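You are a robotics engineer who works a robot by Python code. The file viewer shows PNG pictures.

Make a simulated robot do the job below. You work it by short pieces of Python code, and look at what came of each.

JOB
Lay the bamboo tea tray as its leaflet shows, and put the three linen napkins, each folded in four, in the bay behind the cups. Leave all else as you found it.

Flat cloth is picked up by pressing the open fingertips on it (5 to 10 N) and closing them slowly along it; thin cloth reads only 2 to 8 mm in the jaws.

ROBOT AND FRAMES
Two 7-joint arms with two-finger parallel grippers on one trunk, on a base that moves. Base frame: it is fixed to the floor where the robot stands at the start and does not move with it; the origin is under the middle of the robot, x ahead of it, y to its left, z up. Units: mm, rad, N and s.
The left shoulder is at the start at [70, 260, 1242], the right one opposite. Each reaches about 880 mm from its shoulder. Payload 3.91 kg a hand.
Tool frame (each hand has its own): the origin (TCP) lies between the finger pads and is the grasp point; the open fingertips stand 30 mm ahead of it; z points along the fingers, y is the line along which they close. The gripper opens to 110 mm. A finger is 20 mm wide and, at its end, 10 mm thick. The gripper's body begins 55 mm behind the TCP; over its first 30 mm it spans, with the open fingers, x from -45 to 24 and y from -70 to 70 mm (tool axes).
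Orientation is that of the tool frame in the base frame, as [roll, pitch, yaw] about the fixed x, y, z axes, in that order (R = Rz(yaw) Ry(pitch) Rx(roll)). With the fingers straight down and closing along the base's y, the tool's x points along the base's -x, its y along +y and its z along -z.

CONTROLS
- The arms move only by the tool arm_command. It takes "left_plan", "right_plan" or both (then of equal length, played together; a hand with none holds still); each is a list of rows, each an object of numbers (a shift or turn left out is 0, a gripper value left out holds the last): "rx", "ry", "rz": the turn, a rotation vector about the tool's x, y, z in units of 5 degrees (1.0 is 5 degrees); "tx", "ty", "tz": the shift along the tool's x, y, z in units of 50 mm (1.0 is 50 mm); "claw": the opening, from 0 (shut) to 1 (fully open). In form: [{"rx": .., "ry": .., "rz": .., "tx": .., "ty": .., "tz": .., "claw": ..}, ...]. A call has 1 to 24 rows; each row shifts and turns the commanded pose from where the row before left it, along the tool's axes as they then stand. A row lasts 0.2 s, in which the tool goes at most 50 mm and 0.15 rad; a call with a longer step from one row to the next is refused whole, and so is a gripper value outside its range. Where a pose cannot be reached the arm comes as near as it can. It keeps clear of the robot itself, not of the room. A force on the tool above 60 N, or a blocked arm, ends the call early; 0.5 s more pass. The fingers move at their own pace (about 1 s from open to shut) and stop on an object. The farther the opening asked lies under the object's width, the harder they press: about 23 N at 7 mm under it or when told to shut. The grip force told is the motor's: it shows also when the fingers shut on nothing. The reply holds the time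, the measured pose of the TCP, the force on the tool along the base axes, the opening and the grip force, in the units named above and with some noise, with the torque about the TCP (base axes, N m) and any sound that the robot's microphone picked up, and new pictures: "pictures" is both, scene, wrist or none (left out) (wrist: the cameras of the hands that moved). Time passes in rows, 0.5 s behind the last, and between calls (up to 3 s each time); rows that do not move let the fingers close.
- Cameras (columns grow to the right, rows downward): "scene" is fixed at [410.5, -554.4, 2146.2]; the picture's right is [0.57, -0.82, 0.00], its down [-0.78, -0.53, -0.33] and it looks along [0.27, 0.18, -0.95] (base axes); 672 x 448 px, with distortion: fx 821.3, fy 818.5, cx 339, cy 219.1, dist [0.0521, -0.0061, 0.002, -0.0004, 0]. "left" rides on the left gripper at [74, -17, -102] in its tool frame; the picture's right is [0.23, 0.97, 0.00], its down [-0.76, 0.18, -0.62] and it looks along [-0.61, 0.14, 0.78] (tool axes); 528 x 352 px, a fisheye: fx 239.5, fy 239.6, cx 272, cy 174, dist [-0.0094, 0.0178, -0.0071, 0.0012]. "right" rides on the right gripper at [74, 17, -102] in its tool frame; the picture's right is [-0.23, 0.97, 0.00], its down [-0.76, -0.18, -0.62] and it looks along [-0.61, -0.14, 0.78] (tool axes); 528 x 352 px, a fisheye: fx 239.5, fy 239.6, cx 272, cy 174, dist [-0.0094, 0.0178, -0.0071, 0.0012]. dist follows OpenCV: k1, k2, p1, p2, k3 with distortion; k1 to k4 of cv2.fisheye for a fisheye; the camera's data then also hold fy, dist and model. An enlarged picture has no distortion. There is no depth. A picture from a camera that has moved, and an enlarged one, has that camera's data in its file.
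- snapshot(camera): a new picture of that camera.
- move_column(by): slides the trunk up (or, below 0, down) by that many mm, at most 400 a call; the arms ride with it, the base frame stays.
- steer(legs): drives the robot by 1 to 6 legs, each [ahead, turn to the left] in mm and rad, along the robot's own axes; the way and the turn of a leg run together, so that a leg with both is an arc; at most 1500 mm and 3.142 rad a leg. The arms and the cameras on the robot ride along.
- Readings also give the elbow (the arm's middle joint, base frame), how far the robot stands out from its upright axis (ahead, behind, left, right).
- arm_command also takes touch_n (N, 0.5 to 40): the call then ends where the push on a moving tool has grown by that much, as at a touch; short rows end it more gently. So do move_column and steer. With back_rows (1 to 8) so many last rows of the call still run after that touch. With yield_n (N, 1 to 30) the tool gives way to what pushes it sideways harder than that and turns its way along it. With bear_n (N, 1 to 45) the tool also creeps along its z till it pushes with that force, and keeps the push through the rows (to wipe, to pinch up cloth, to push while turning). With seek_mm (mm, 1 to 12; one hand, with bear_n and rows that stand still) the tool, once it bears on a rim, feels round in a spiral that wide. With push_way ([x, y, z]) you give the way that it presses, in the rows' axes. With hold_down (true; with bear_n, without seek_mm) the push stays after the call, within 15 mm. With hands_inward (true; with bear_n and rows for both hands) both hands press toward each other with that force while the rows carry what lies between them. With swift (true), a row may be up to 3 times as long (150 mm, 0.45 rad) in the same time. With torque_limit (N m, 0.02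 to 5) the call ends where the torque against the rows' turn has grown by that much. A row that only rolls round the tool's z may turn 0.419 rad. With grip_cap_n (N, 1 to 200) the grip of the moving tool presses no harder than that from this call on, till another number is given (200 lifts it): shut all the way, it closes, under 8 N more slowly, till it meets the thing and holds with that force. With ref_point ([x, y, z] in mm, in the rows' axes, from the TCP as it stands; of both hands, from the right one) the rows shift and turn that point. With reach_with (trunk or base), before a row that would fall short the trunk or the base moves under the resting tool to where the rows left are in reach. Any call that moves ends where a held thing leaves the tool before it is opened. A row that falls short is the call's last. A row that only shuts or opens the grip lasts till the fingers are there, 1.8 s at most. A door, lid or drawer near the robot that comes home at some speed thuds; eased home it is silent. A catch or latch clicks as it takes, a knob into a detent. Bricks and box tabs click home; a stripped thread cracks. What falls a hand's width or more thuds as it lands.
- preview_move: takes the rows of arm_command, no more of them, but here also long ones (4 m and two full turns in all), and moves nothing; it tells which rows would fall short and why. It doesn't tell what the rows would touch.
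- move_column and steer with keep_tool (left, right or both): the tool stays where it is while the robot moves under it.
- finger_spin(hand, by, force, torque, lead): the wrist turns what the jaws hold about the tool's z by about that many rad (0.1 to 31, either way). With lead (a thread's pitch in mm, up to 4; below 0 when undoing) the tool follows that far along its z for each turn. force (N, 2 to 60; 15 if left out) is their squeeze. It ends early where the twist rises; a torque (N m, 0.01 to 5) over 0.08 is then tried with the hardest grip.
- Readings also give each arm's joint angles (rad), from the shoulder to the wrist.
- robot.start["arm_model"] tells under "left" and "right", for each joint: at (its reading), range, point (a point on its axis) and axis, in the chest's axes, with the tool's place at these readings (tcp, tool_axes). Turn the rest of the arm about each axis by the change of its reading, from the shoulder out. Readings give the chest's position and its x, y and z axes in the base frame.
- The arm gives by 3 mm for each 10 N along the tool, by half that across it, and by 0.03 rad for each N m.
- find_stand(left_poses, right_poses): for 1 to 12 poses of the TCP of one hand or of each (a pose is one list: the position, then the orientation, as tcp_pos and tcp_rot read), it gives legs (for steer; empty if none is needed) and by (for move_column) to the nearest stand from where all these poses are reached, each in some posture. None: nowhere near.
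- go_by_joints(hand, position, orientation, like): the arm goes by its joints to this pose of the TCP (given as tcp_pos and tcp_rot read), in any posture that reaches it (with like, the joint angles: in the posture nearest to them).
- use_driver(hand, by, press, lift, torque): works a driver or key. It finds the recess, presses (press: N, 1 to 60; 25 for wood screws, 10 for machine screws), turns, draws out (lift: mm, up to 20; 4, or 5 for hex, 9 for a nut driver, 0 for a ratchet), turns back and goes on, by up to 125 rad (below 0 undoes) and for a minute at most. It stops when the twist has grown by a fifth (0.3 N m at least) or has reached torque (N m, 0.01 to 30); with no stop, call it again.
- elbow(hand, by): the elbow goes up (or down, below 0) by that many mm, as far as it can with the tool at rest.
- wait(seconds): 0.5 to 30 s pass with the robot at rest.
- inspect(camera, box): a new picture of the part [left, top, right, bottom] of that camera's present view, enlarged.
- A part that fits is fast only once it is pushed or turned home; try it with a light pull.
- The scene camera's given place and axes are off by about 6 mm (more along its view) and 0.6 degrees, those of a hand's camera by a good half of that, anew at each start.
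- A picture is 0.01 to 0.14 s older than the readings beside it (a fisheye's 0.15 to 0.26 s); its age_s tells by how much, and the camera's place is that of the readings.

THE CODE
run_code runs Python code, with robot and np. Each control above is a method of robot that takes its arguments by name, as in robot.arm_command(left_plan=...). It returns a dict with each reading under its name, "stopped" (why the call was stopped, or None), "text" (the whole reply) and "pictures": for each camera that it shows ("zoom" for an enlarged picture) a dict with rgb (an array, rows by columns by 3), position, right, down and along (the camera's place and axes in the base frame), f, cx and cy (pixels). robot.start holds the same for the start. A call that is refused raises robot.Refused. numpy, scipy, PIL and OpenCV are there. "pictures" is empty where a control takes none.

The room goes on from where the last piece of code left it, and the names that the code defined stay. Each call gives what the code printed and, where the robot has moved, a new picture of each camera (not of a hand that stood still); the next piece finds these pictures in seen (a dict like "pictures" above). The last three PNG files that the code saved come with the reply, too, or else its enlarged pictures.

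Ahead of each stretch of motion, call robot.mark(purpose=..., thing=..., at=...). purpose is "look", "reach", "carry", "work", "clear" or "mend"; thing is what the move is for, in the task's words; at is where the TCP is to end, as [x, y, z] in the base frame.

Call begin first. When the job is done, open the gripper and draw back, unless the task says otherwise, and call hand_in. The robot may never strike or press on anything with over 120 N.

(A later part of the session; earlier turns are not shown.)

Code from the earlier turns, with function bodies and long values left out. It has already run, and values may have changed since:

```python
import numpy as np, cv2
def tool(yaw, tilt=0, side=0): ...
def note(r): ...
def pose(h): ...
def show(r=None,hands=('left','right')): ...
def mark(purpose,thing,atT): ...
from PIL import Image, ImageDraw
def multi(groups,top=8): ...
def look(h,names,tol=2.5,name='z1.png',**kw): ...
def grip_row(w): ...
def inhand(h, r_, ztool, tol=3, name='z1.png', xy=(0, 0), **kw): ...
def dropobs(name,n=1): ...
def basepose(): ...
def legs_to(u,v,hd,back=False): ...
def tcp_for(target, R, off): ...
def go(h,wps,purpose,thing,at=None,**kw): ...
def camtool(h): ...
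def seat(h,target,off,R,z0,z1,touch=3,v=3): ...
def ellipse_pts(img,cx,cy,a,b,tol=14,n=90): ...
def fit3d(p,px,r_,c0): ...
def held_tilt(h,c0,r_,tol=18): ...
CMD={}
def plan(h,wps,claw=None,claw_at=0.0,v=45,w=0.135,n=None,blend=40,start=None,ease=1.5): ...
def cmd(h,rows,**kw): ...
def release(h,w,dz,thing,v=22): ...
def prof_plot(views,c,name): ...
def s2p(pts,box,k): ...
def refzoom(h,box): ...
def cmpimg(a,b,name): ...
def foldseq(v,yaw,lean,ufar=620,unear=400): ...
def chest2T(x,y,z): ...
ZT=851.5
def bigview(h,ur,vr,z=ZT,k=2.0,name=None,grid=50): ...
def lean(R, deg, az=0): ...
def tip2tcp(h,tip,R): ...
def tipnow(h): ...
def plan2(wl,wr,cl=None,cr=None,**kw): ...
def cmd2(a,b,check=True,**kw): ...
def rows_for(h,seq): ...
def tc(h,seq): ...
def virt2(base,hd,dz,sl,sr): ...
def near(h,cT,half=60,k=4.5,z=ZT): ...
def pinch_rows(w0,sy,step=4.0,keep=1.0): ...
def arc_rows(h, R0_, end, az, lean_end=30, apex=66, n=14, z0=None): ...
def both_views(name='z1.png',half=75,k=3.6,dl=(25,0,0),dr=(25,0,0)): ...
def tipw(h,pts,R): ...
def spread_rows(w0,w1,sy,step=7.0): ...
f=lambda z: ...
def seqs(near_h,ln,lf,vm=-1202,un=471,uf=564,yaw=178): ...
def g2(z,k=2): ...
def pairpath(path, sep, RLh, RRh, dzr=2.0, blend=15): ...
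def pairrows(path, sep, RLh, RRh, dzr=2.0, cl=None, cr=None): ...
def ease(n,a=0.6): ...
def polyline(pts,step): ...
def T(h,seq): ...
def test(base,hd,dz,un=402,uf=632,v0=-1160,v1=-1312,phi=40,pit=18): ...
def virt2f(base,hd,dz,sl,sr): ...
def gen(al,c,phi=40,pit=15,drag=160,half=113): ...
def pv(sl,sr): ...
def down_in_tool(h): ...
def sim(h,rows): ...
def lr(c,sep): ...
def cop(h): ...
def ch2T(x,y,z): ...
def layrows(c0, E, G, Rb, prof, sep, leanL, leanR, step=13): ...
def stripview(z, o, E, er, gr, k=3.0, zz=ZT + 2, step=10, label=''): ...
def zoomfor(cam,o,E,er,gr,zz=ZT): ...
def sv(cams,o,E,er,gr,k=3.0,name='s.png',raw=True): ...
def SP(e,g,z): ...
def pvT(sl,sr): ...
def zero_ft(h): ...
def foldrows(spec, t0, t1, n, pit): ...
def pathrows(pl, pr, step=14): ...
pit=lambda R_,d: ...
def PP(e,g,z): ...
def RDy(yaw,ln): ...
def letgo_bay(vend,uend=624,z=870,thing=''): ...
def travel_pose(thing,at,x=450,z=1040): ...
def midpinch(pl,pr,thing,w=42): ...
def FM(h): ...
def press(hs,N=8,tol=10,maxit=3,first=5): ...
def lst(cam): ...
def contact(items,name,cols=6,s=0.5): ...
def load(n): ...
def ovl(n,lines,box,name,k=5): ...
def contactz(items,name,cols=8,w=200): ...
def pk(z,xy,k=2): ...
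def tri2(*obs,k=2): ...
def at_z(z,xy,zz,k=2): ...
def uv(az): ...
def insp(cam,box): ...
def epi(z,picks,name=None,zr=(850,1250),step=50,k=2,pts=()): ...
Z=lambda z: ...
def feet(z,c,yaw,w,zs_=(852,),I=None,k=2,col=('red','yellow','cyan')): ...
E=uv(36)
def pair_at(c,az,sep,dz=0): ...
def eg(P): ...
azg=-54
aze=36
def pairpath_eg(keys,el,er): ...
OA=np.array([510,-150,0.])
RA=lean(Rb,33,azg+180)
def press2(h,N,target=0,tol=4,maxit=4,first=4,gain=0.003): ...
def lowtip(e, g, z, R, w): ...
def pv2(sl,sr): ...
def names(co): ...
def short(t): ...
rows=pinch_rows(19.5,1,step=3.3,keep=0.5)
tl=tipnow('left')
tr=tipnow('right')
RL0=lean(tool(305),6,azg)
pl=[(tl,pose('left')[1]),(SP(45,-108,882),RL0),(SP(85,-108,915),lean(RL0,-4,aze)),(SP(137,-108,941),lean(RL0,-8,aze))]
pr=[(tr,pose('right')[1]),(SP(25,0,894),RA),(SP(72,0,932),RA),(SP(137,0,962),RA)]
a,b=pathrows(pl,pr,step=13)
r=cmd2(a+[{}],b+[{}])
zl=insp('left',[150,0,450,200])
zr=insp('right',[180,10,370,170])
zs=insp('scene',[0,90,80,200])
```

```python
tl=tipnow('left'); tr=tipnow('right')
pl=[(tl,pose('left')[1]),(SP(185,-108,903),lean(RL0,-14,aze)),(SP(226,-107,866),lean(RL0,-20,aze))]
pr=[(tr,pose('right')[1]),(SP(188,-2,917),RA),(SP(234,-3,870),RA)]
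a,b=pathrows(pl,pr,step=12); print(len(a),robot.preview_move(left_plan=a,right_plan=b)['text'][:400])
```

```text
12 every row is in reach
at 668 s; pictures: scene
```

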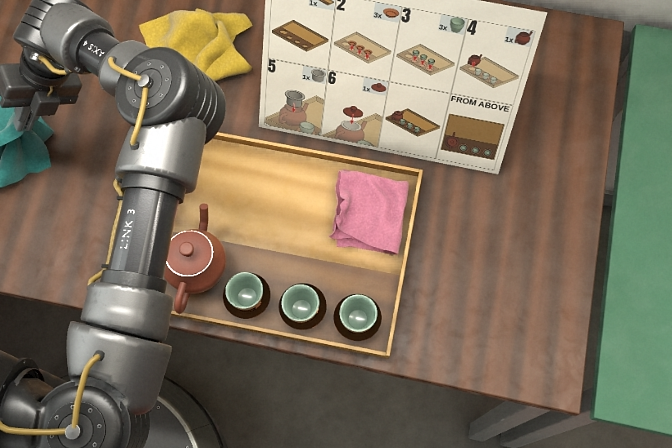

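```python
mark('work','teal napkin',tip2tcp('right',pr[-1][0],RA)); r=cmd2(a+[{}],b+[{}],check=False); print(eg(tipnow('left')),eg(tipnow('right')))
zz=sv(['left','right','scene'],OA,E,(60,320),(-150,70),k=2.35,raw=True)
```

```text
t 671.0 stopped: None
left T [636.   79.  894.5] yaw -55.0 z [-0.212, -0.282, -0.936] F [ 0.2  0.4 -0.8] M [-0.08  0.02  0.  ] w 1.5 g 23.0 q [ 1.62  0.36 -2.04  1.29 -1.06  0.51  1.52] elb [ 490.  261. 1238.]
right T [708.  -24.2 894.3] yaw -143.9 z [-0.321, 0.444, -0.837] F [ 0.1 -0.2  0.8] M [-0.05 -0.01 -0.02] w 2.0 g 22.9 q [ 1.46 -0.28 -2.38  0.41 -0.58  1.15 -0.8 ] elb [ 526. -241. 1176.]
  | left joints allow a turn about the tool's z of: [4.887, -1.571]
  | right joints allow a turn about the tool's z of: [3.84, -2.618]
  | stops so far: 3, the hardest at 73 N
[ 227.  -107.2  866.6] [234.7  -2.4 870.2]
at 671 s; pictures: scene, right, left, s.png
```

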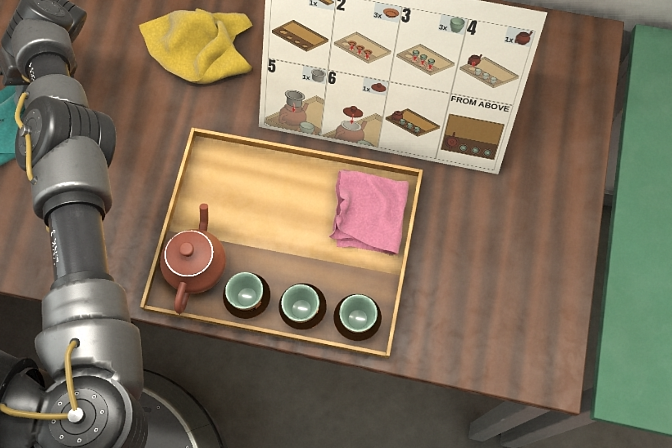

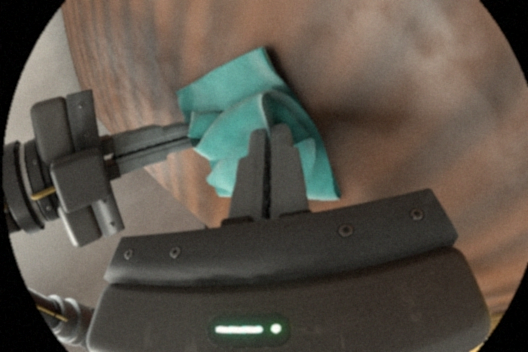

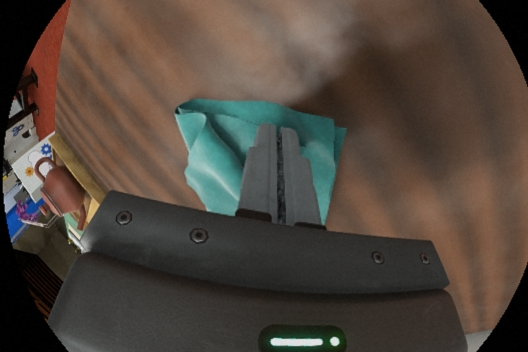

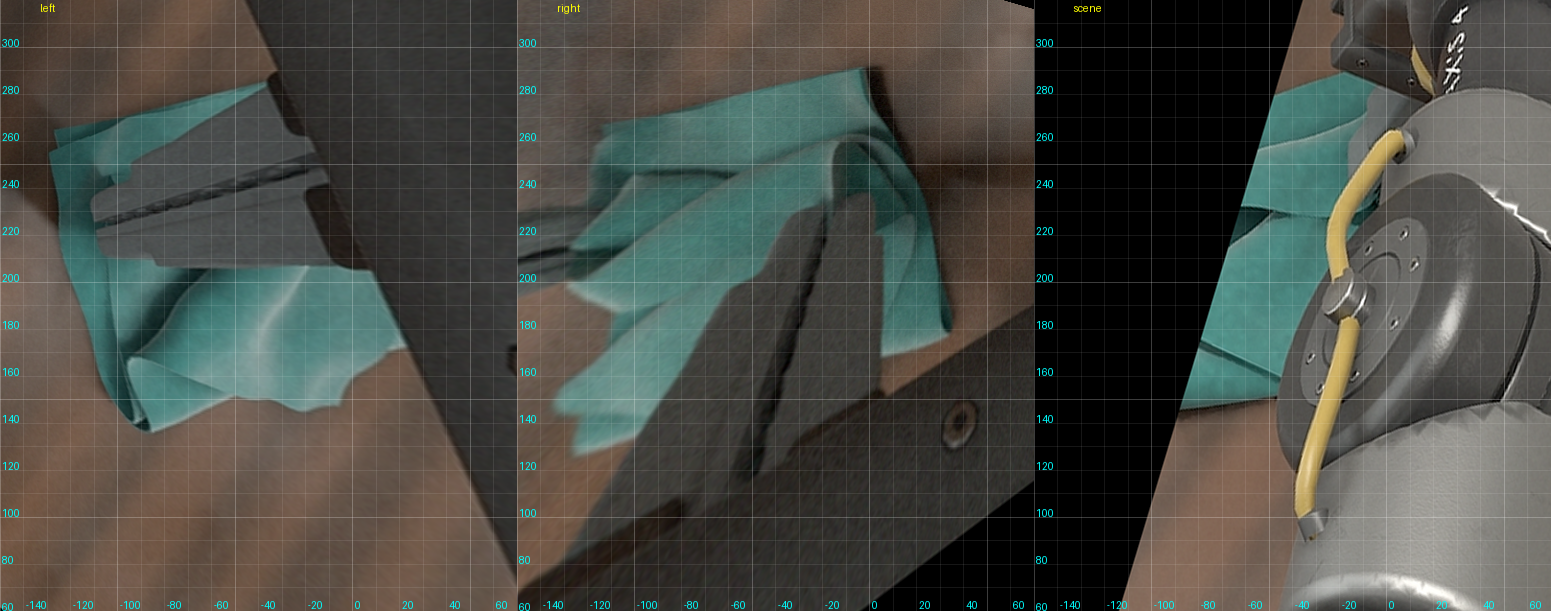

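```python
zr=insp('right',[170,35,350,215]); zl=insp('left',[165,70,355,230]); Image.fromarray(g2(zr,2)).save('a.png'); Image.fromarray(g2(zl,2)).save('b.png')
```

```text
at 671 s; pictures: a.png, b.png
```

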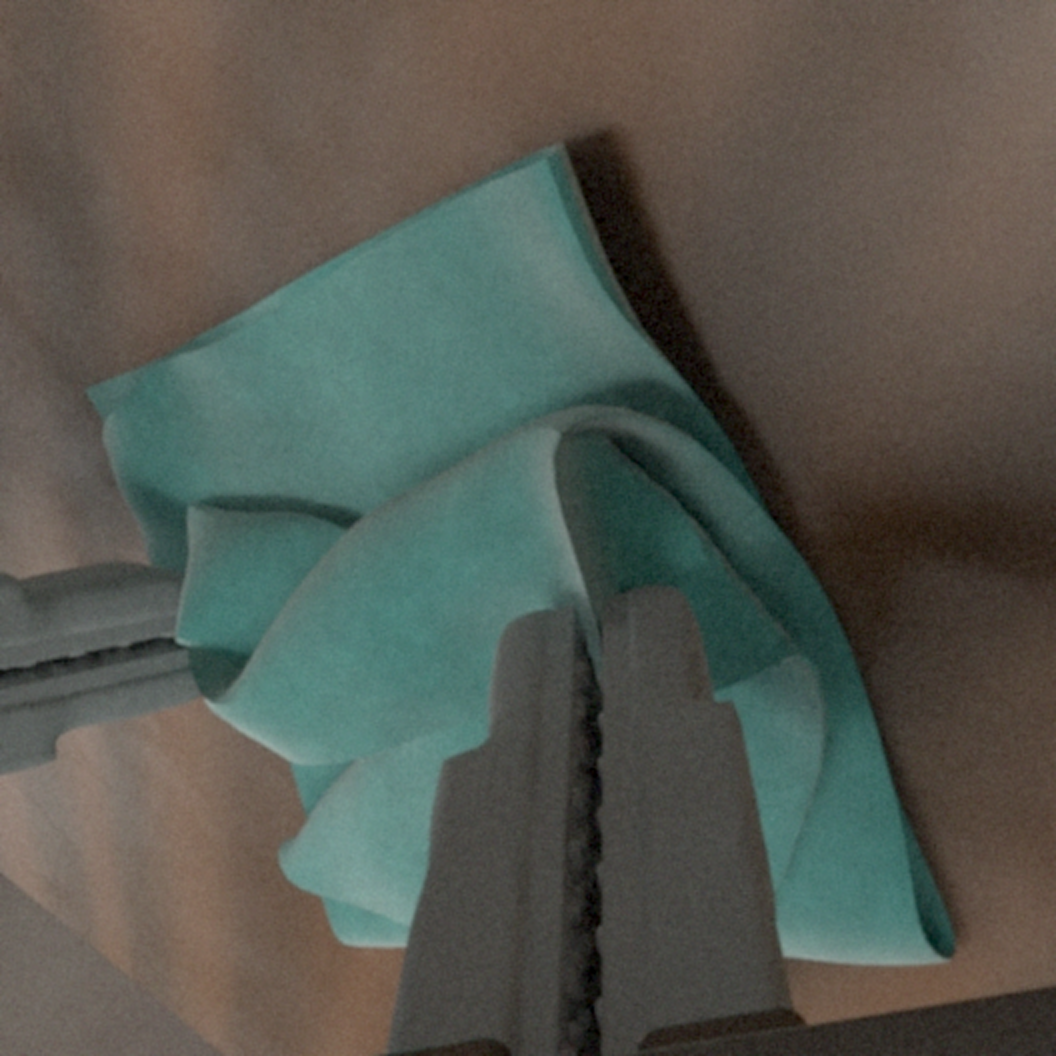

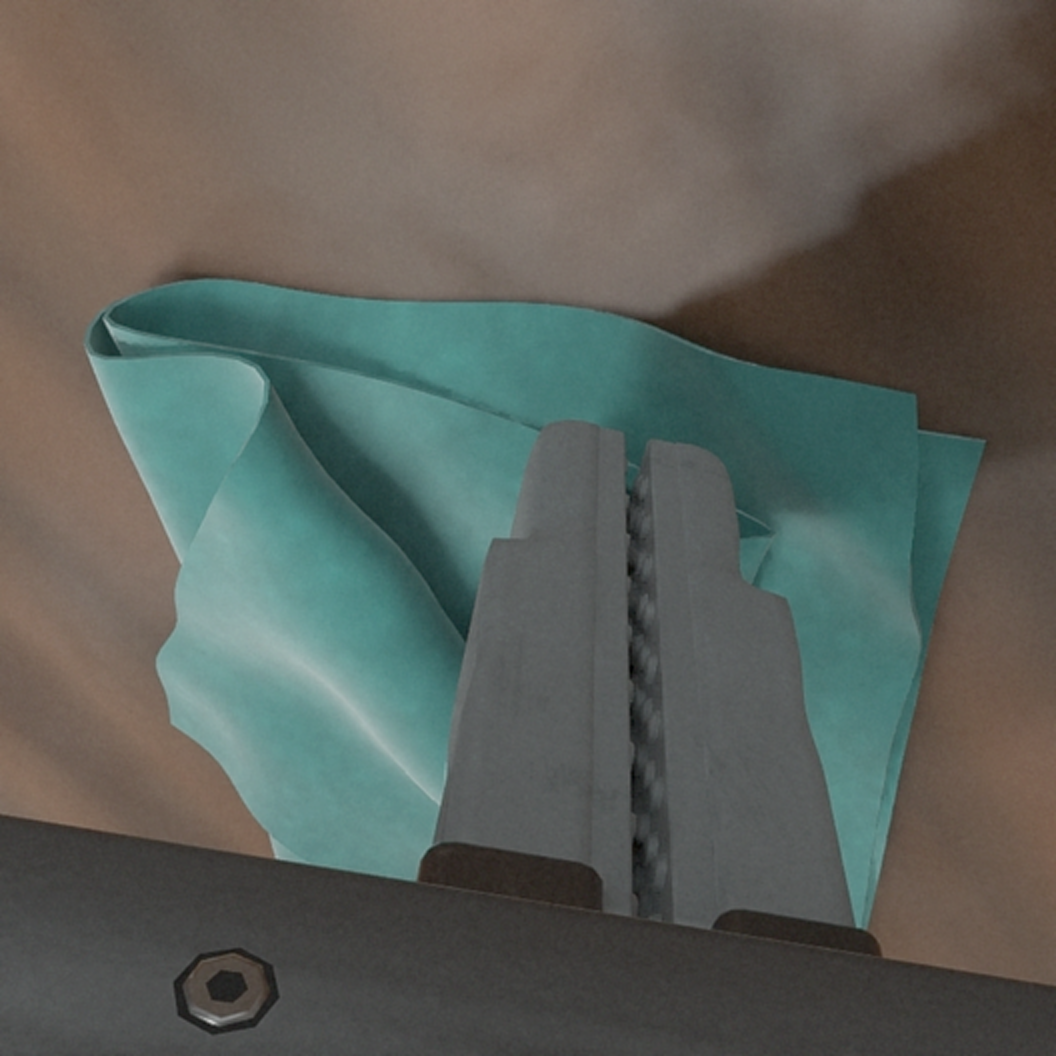

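```python
def RAy(yaw,ln=33,pt=0): return lean(lean(tool(yaw),ln,azg+180),pt,aze)
tl=tipnow('left'); tr=tipnow('right')
pl1=[(tl,pose('left')[1]),(SP(192,-101,ZT+55),lean(RL0,-14,aze)),(SP(157,-95,ZT+82),lean(RL0,-8,aze)),(SP(143,-93,ZT+82),lean(RL0,-6,aze))]
pr1=[(tr,pose('right')[1]),(SP(203,9,ZT+70),RAy(180,30)),(SP(168,18,ZT+108),RAy(140,26)),(SP(148,19,ZT+104),RAy(126,25))]
pl2=[pl1[-1],(SP(188,-104,ZT+48),lean(RL0,-14,aze)),(SP(228,-114,ZT+13),lean(RL0,-20,aze))]
pr2=[pr1[-1],(SP(213,6,ZT+62),RAy(80,30,8)),(SP(274,-10,ZT+17),RAy(48,33,18))]
print(short(pv2(pl1[1:]+pl2[1:],pr1[1:]+pr2[1:])))
a,b=pathrows(pl1,pr1,step=9); print(len(a),max(np.linalg.norm([x['rx'],x['ry'],x['rz']]) for x in b)*0.0873)
```

```text
OK
15 0.14018708856825876
at 671 s; pictures: scene
```

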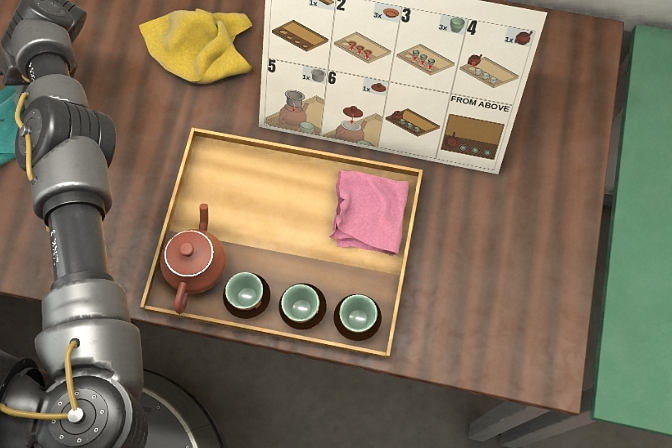

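```python
mark('mend','teal napkin',tip2tcp('right',pr1[-1][0],pr1[-1][1])); r=cmd2(a+[{}],b+[{}]); print(eg(tipnow('left')),eg(tipnow('right')))
zz=sv(['left','right','scene'],OA,E,(60,320),(-150,70),k=2.35,raw=False)
zr=insp('right',[150,30,380,200]); Image.fromarray(g2(zr,1.8)).save('a.png')
```

```text
t 674.7 stopped: None
left T [570.3  14.3 962. ] yaw -54.7 z [-0.027, -0.149, -0.989] F [ 0.4 -0.1 -0.9] M [-0.04  0.04 -0.03] w 1.5 g 23.0 q [ 1.76  0.36 -1.91  1.84 -1.12  0.16  2.01] elb [ 485.  261. 1293.]
right T [648.  -88.8 981.4] yaw 126.1 z [-0.252, 0.338, -0.907] F [-0.1  0.1  0.3] M [-0.    0.02  0.  ] w 2.0 g 23.4 q [ 1.62  0.1  -1.71  1.19 -1.22  0.46  0.62] elb [ 564. -369. 1250.]
  | left joints allow a turn about the tool's z of: [5.061, -1.047]
  | right joints allow a turn about the tool's z of: [2.443, -4.189]
  | stops so far: 3, the hardest at 73 N
[142.6 -93.4 932.5] [148.   18.4 955.2]
at 675 s; pictures: scene, right, left, s.png, a.png
```

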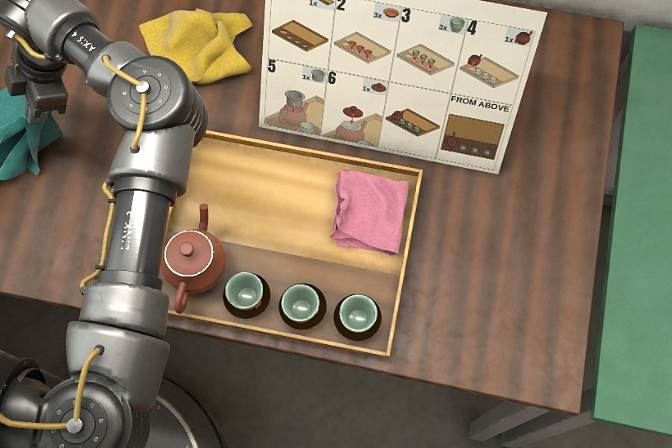

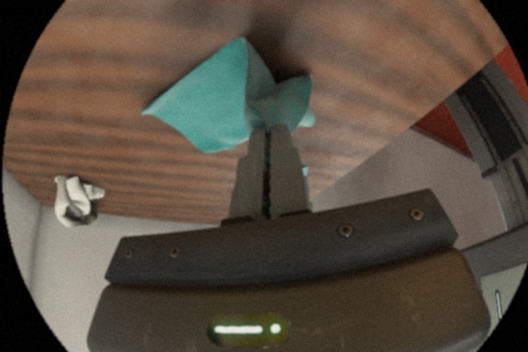

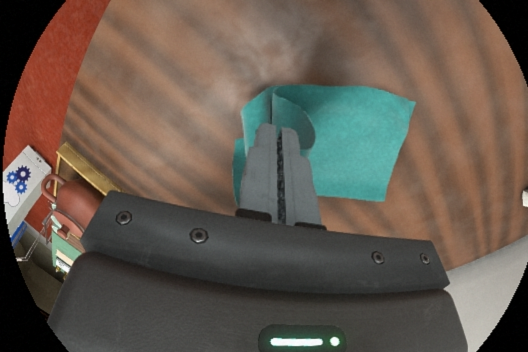

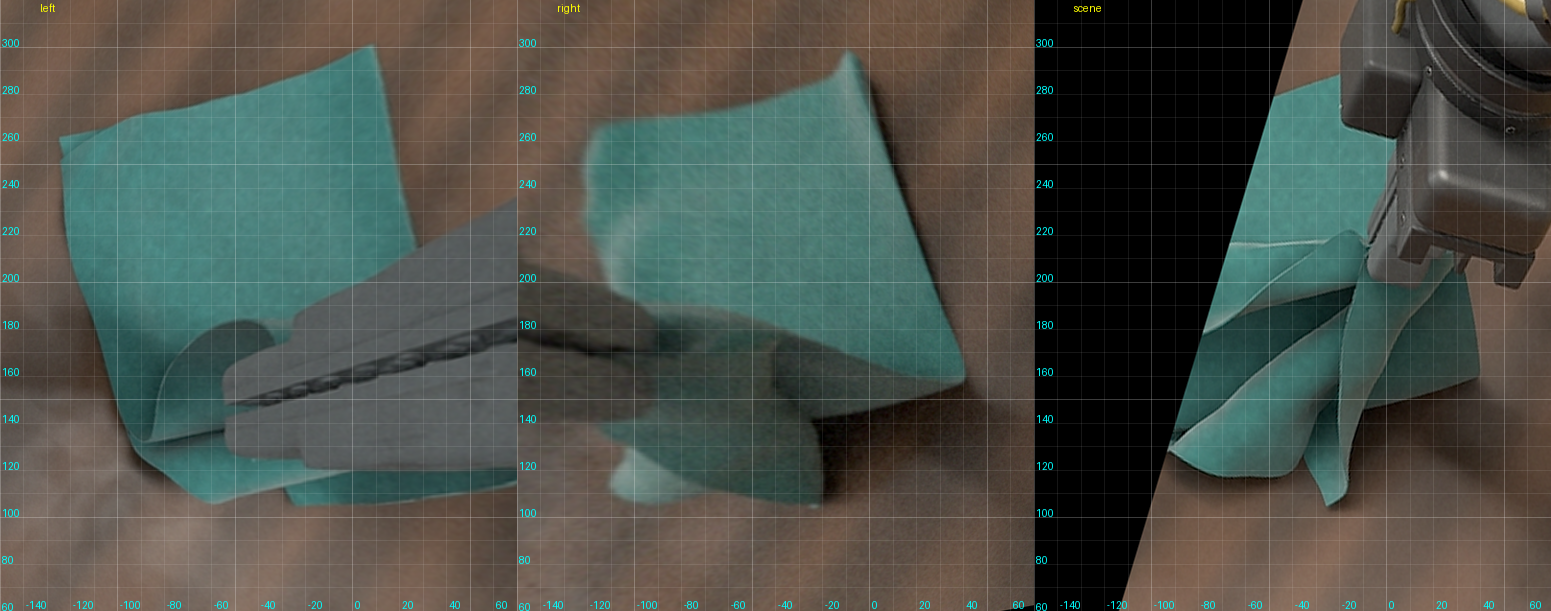

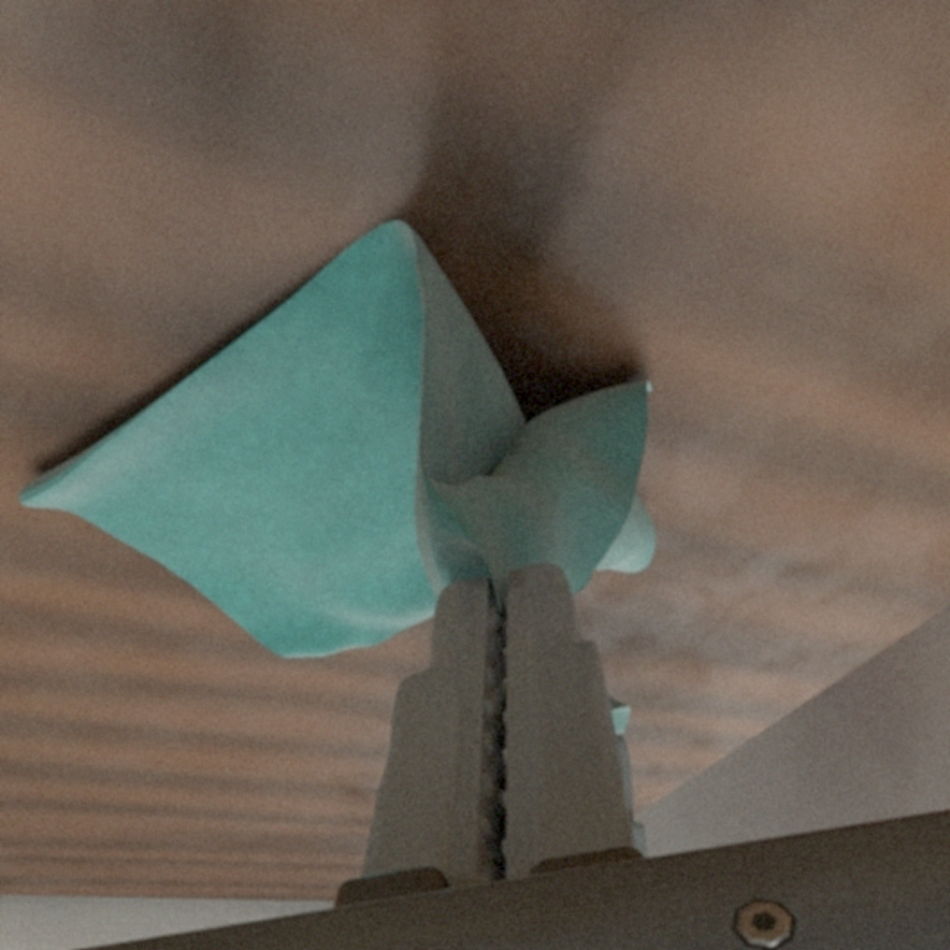

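```python
pl2=[(tipnow('left'),pose('left')[1]),(SP(182,-103,ZT+46),lean(RL0,-14,aze)),(SP(222,-113,ZT+12),lean(RL0,-20,aze))]
pr2=[(tipnow('right'),pose('right')[1]),(SP(211,8,ZT+60),RAy(84,30,8)),(SP(272,-9,ZT+16),RAy(50,33,18))]
a,b=pathrows(pl2,pr2,step=10); print(len(a),max(np.linalg.norm([x['rx'],x['ry'],x['rz']]) for x in b)*0.0873)
mark('work','teal napkin',tip2tcp('right',pr2[-1][0],pr2[-1][1])); r=cmd2(a+[{}],b+[{}]); print(eg(tipnow('left')),eg(tipnow('right')))
zz=sv(['left','right','scene'],OA,E,(60,320),(-150,70),k=2.35,raw=False)
zr=insp('right',[130,20,400,210]); Image.fromarray(g2(zr,1.8)).save('a.png')
```

```text
16 0.10003635766145563
t 678.8 stopped: None
left T [629.2  80.3 892.5] yaw -55.1 z [-0.2, -0.283, -0.938] F [ 1.9 -0.4 -1. ] M [-0.07 -0.04  0.04] w 1.5 g 23.0 q [ 1.61  0.38 -2.04  1.34 -1.03  0.48  1.55] elb [ 487.  269. 1239.]
right T [727.4  -2.3 891.2] yaw 61.9 z [-0.104, 0.597, -0.795] F [-1.2  0.2  1. ] M [-0.01  0.13  0.1 ] w 2.2 g 23.4 q [ 1.38 -0.22 -1.73  0.36 -0.98  0.59  1.42] elb [ 529. -252. 1163.]
  | left joints allow a turn about the tool's z of: [4.887, -1.571]
  | right joints allow a turn about the tool's z of: [1.571, -5.411]
  | stops so far: 3, the hardest at 73 N
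[ 222.5 -112.   864.5] [271.3  -8.6 868.3]
at 679 s; pictures: scene, right, left, s.png, a.png
```

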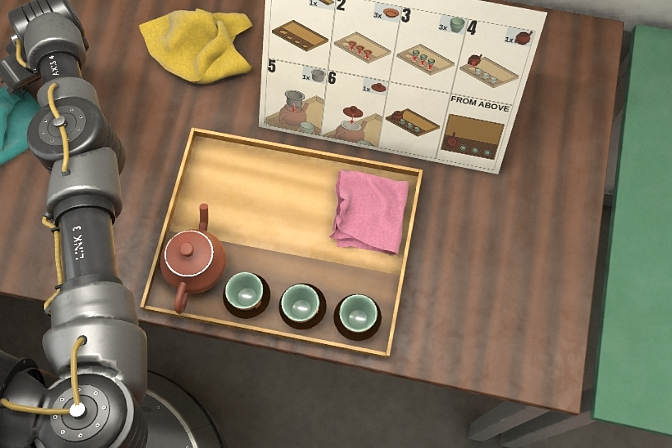

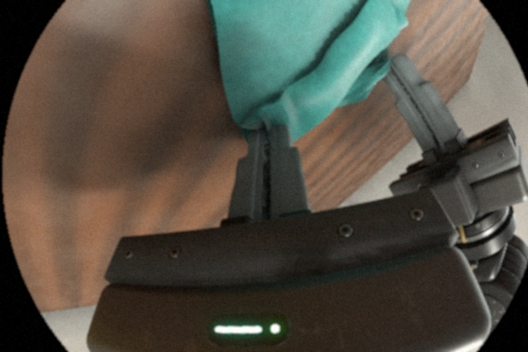

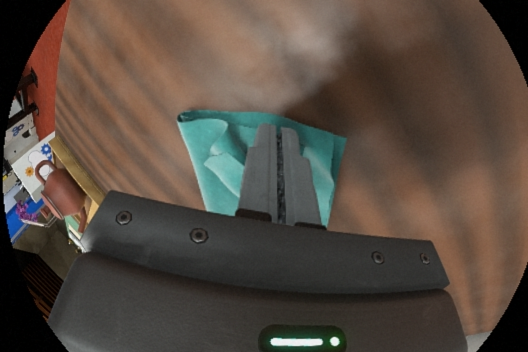

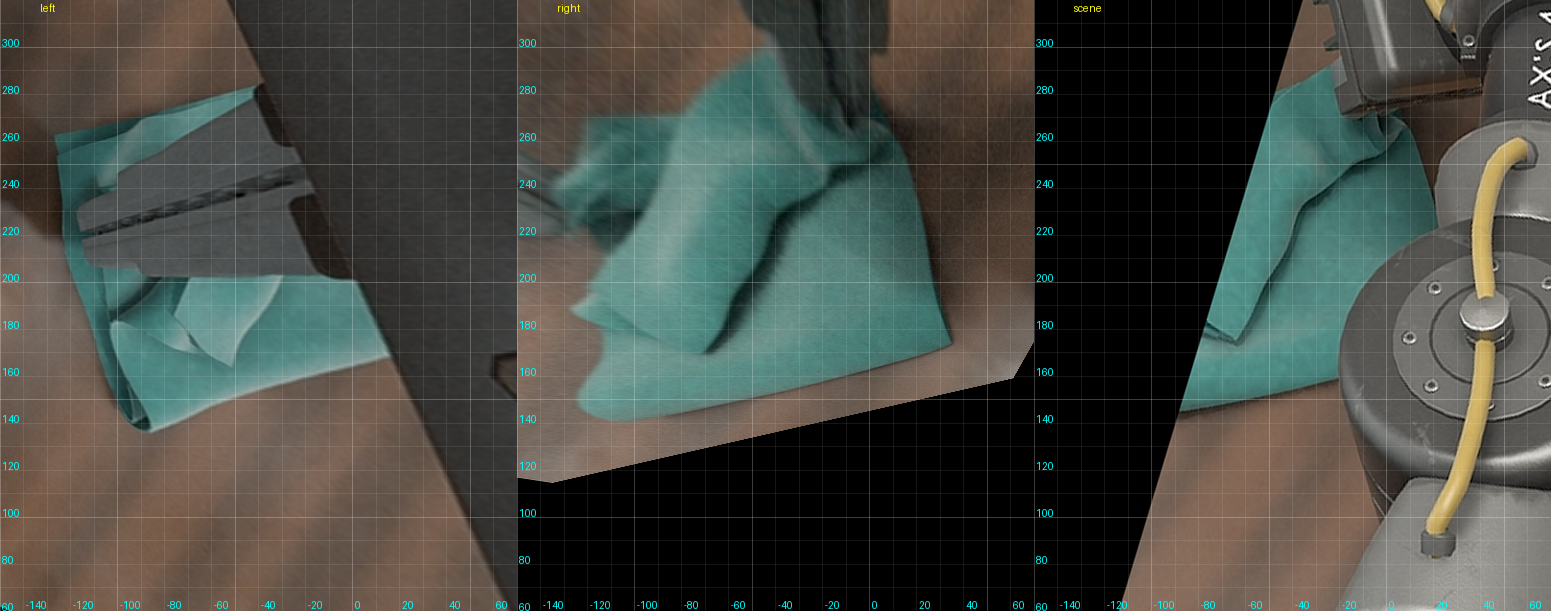

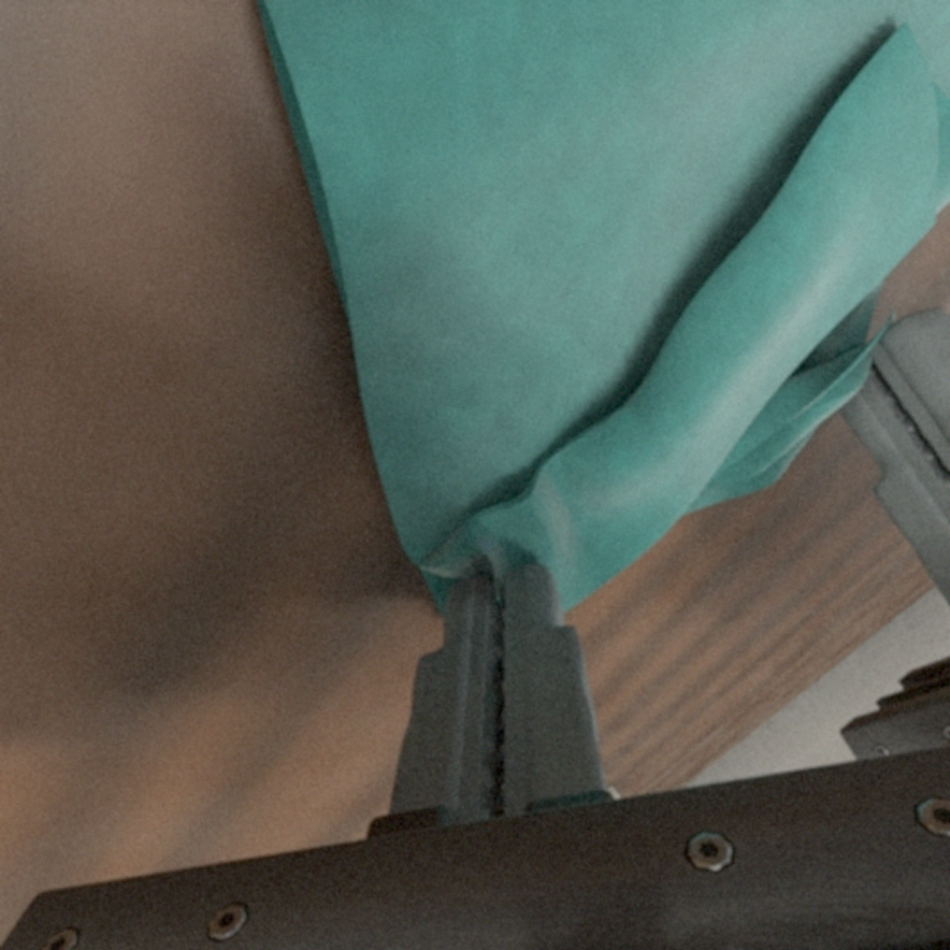

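```python
tl=tipnow('left'); tr=tipnow('right'); Rl_=pose('left')[1]; Rr_=pose('right')[1]
Eq=uv(50); Gq=uv(-40)
mark('clear','teal napkin',tip2tcp('right',tr+Z(40),Rr_))
a=rows_for('left',[(tl+1*Gq,Rl_),(tl+2*Gq,Rl_),(tl+12*Eq+Z(-3),Rl_),(tl+26*Eq+Z(-5),Rl_),(tl+40*Eq+Z(-5),Rl_),(tl+52*Eq+Z(-4),Rl_),(tl+58*Eq+Z(10),Rl_),(tl+56*Eq+Z(36),Rl_)])
b=rows_for('right',[(tr,Rr_),(tr+2*Gq,Rr_),(tr+6*Gq+Z(2),Rr_),(tr+14*Gq+Z(8),Rr_),(tr+22*Gq+Z(20),Rr_),(tr+30*Gq+Z(36)-5*Eq,Rr_),(tr+40*Gq+Z(52)-14*Eq,Rr_),(tr+50*Gq+Z(64)-24*Eq,Rr_)])
for x in (a,b): x[0]['claw']=12/110; x[1]['claw']=24/110
r=cmd2(a,b); CMD.clear()
Rl2=tool(275); Rr2=lean(tool(120),15,120)
wl=tipw('left',[SP(200,-85,950)],Rl2); wr=tipw('right',[SP(190,110,960)],Rr2)
a,b=plan2(wl,wr,cl=26,cr=30,v=35); mark('reach','teal napkin',SP(170,-55,885)); r=cmd2(a,b)
zz=sv(['left','right','scene'],OA,E,(110,330),(-150,70),k=2.35,raw=False)
Image.fromarray(g2(zz[0],2)).save('a.png')
```

```text
t 680.9 stopped: None
left T [665.8 122.4 928.2] yaw -55.1 z [-0.208, -0.283, -0.936] F [ 0.2  0.4 -1.1] M [-0.08  0.04  0.  ] w 23.5 g 0.1 q [ 1.69  0.35 -2.13  1.13 -1.09  0.67  1.38] elb [ 491.  257. 1263.]
right T [751.2 -53.2 955.6] yaw 61.8 z [-0.103, 0.596, -0.796] F [0.4 0.1 0.8] M [-0.07  0.03  0.  ] w 24.2 g 0.0 q [ 1.5  -0.02 -1.72  0.65 -1.    0.59  1.53] elb [ 557. -323. 1207.]
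  | left joints allow a turn about the tool's z of: [4.712, -1.745]
  | right joints allow a turn about the tool's z of: [1.745, -5.411]
  | stops so far: 3, the hardest at 73 N
t 683.5 stopped: None
left T [620.   37.1 979.9] yaw -85.1 z [-0.002, -0.0, -1.0] F [ 0.2 -0.1 -0.8] M [-0.01  0.02 -0.02] w 26.5 g 0.1 q [ 1.88  0.24 -2.09  1.65 -1.1   0.27  1.39] elb [ 490.  216. 1338.]
right T [ 731.9 -135.   987.5] yaw 119.9 z [-0.131, 0.225, -0.966] F [ 0.1 -0.2 -0.3] M [ 0.03  0.04 -0.02] w 30.2 g 0.0 q [ 1.8  -0.02 -2.22  0.96 -0.93  0.76  0.73] elb [ 553. -331. 1303.]
  | left joints allow a turn about the tool's z of: [4.538, -1.745]
  | right joints allow a turn about the tool's z of: [2.618, -4.014]
  | stops so far: 3, the hardest at 73 N
at 684 s; pictures: scene, right, left, s.png, a.png
```

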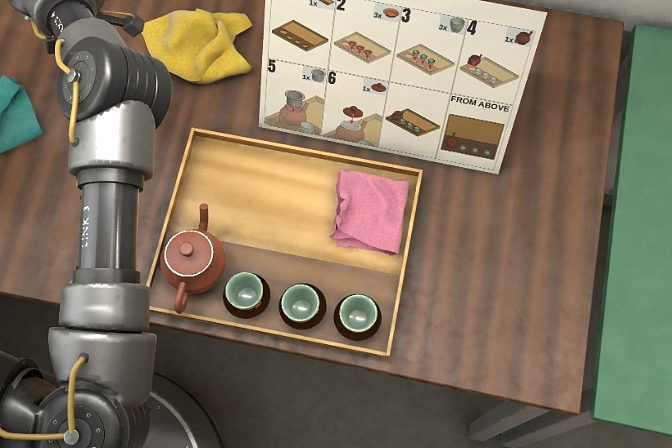

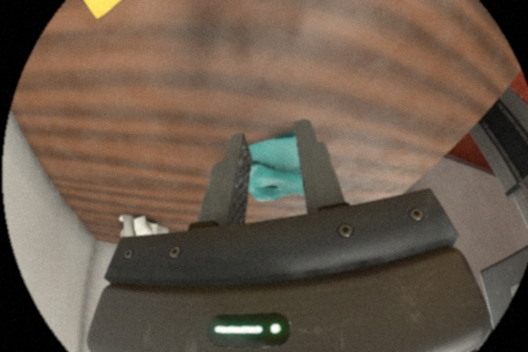

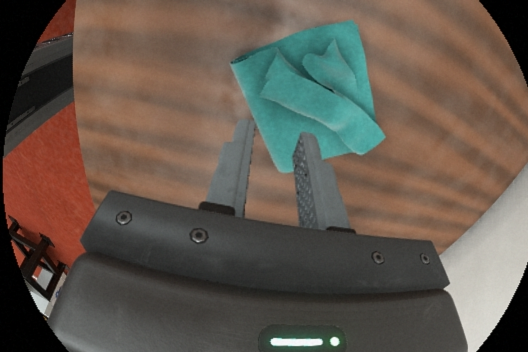

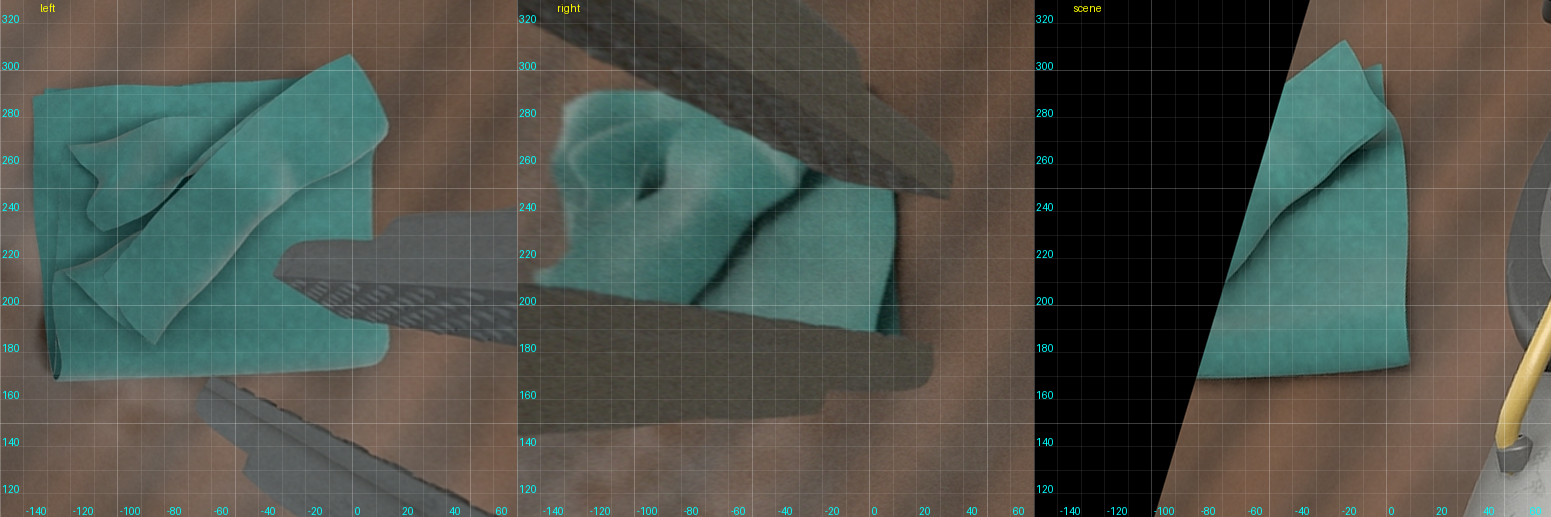

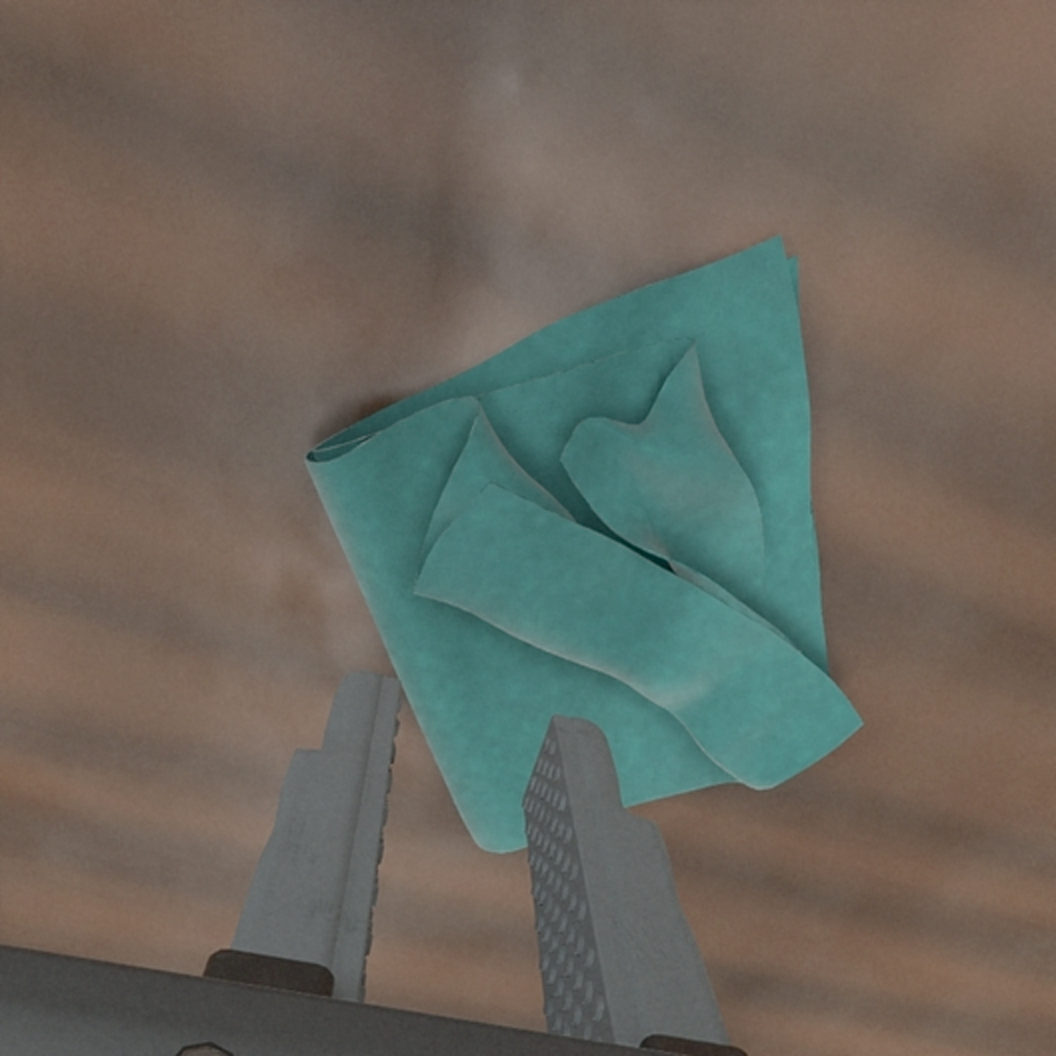

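```python
zl=insp('left',[245,25,395,165]); zs=insp('scene',[0,65,60,160]); zr=insp('right',[240,130,315,205])
Image.fromarray(g2(zl,2.4)).save('a.png'); Image.fromarray(g2(zs,2)).save('b.png'); Image.fromarray(g2(zr,1.6)).save('c.png')
```

```text
at 684 s; pictures: a.png, b.png, c.png
```

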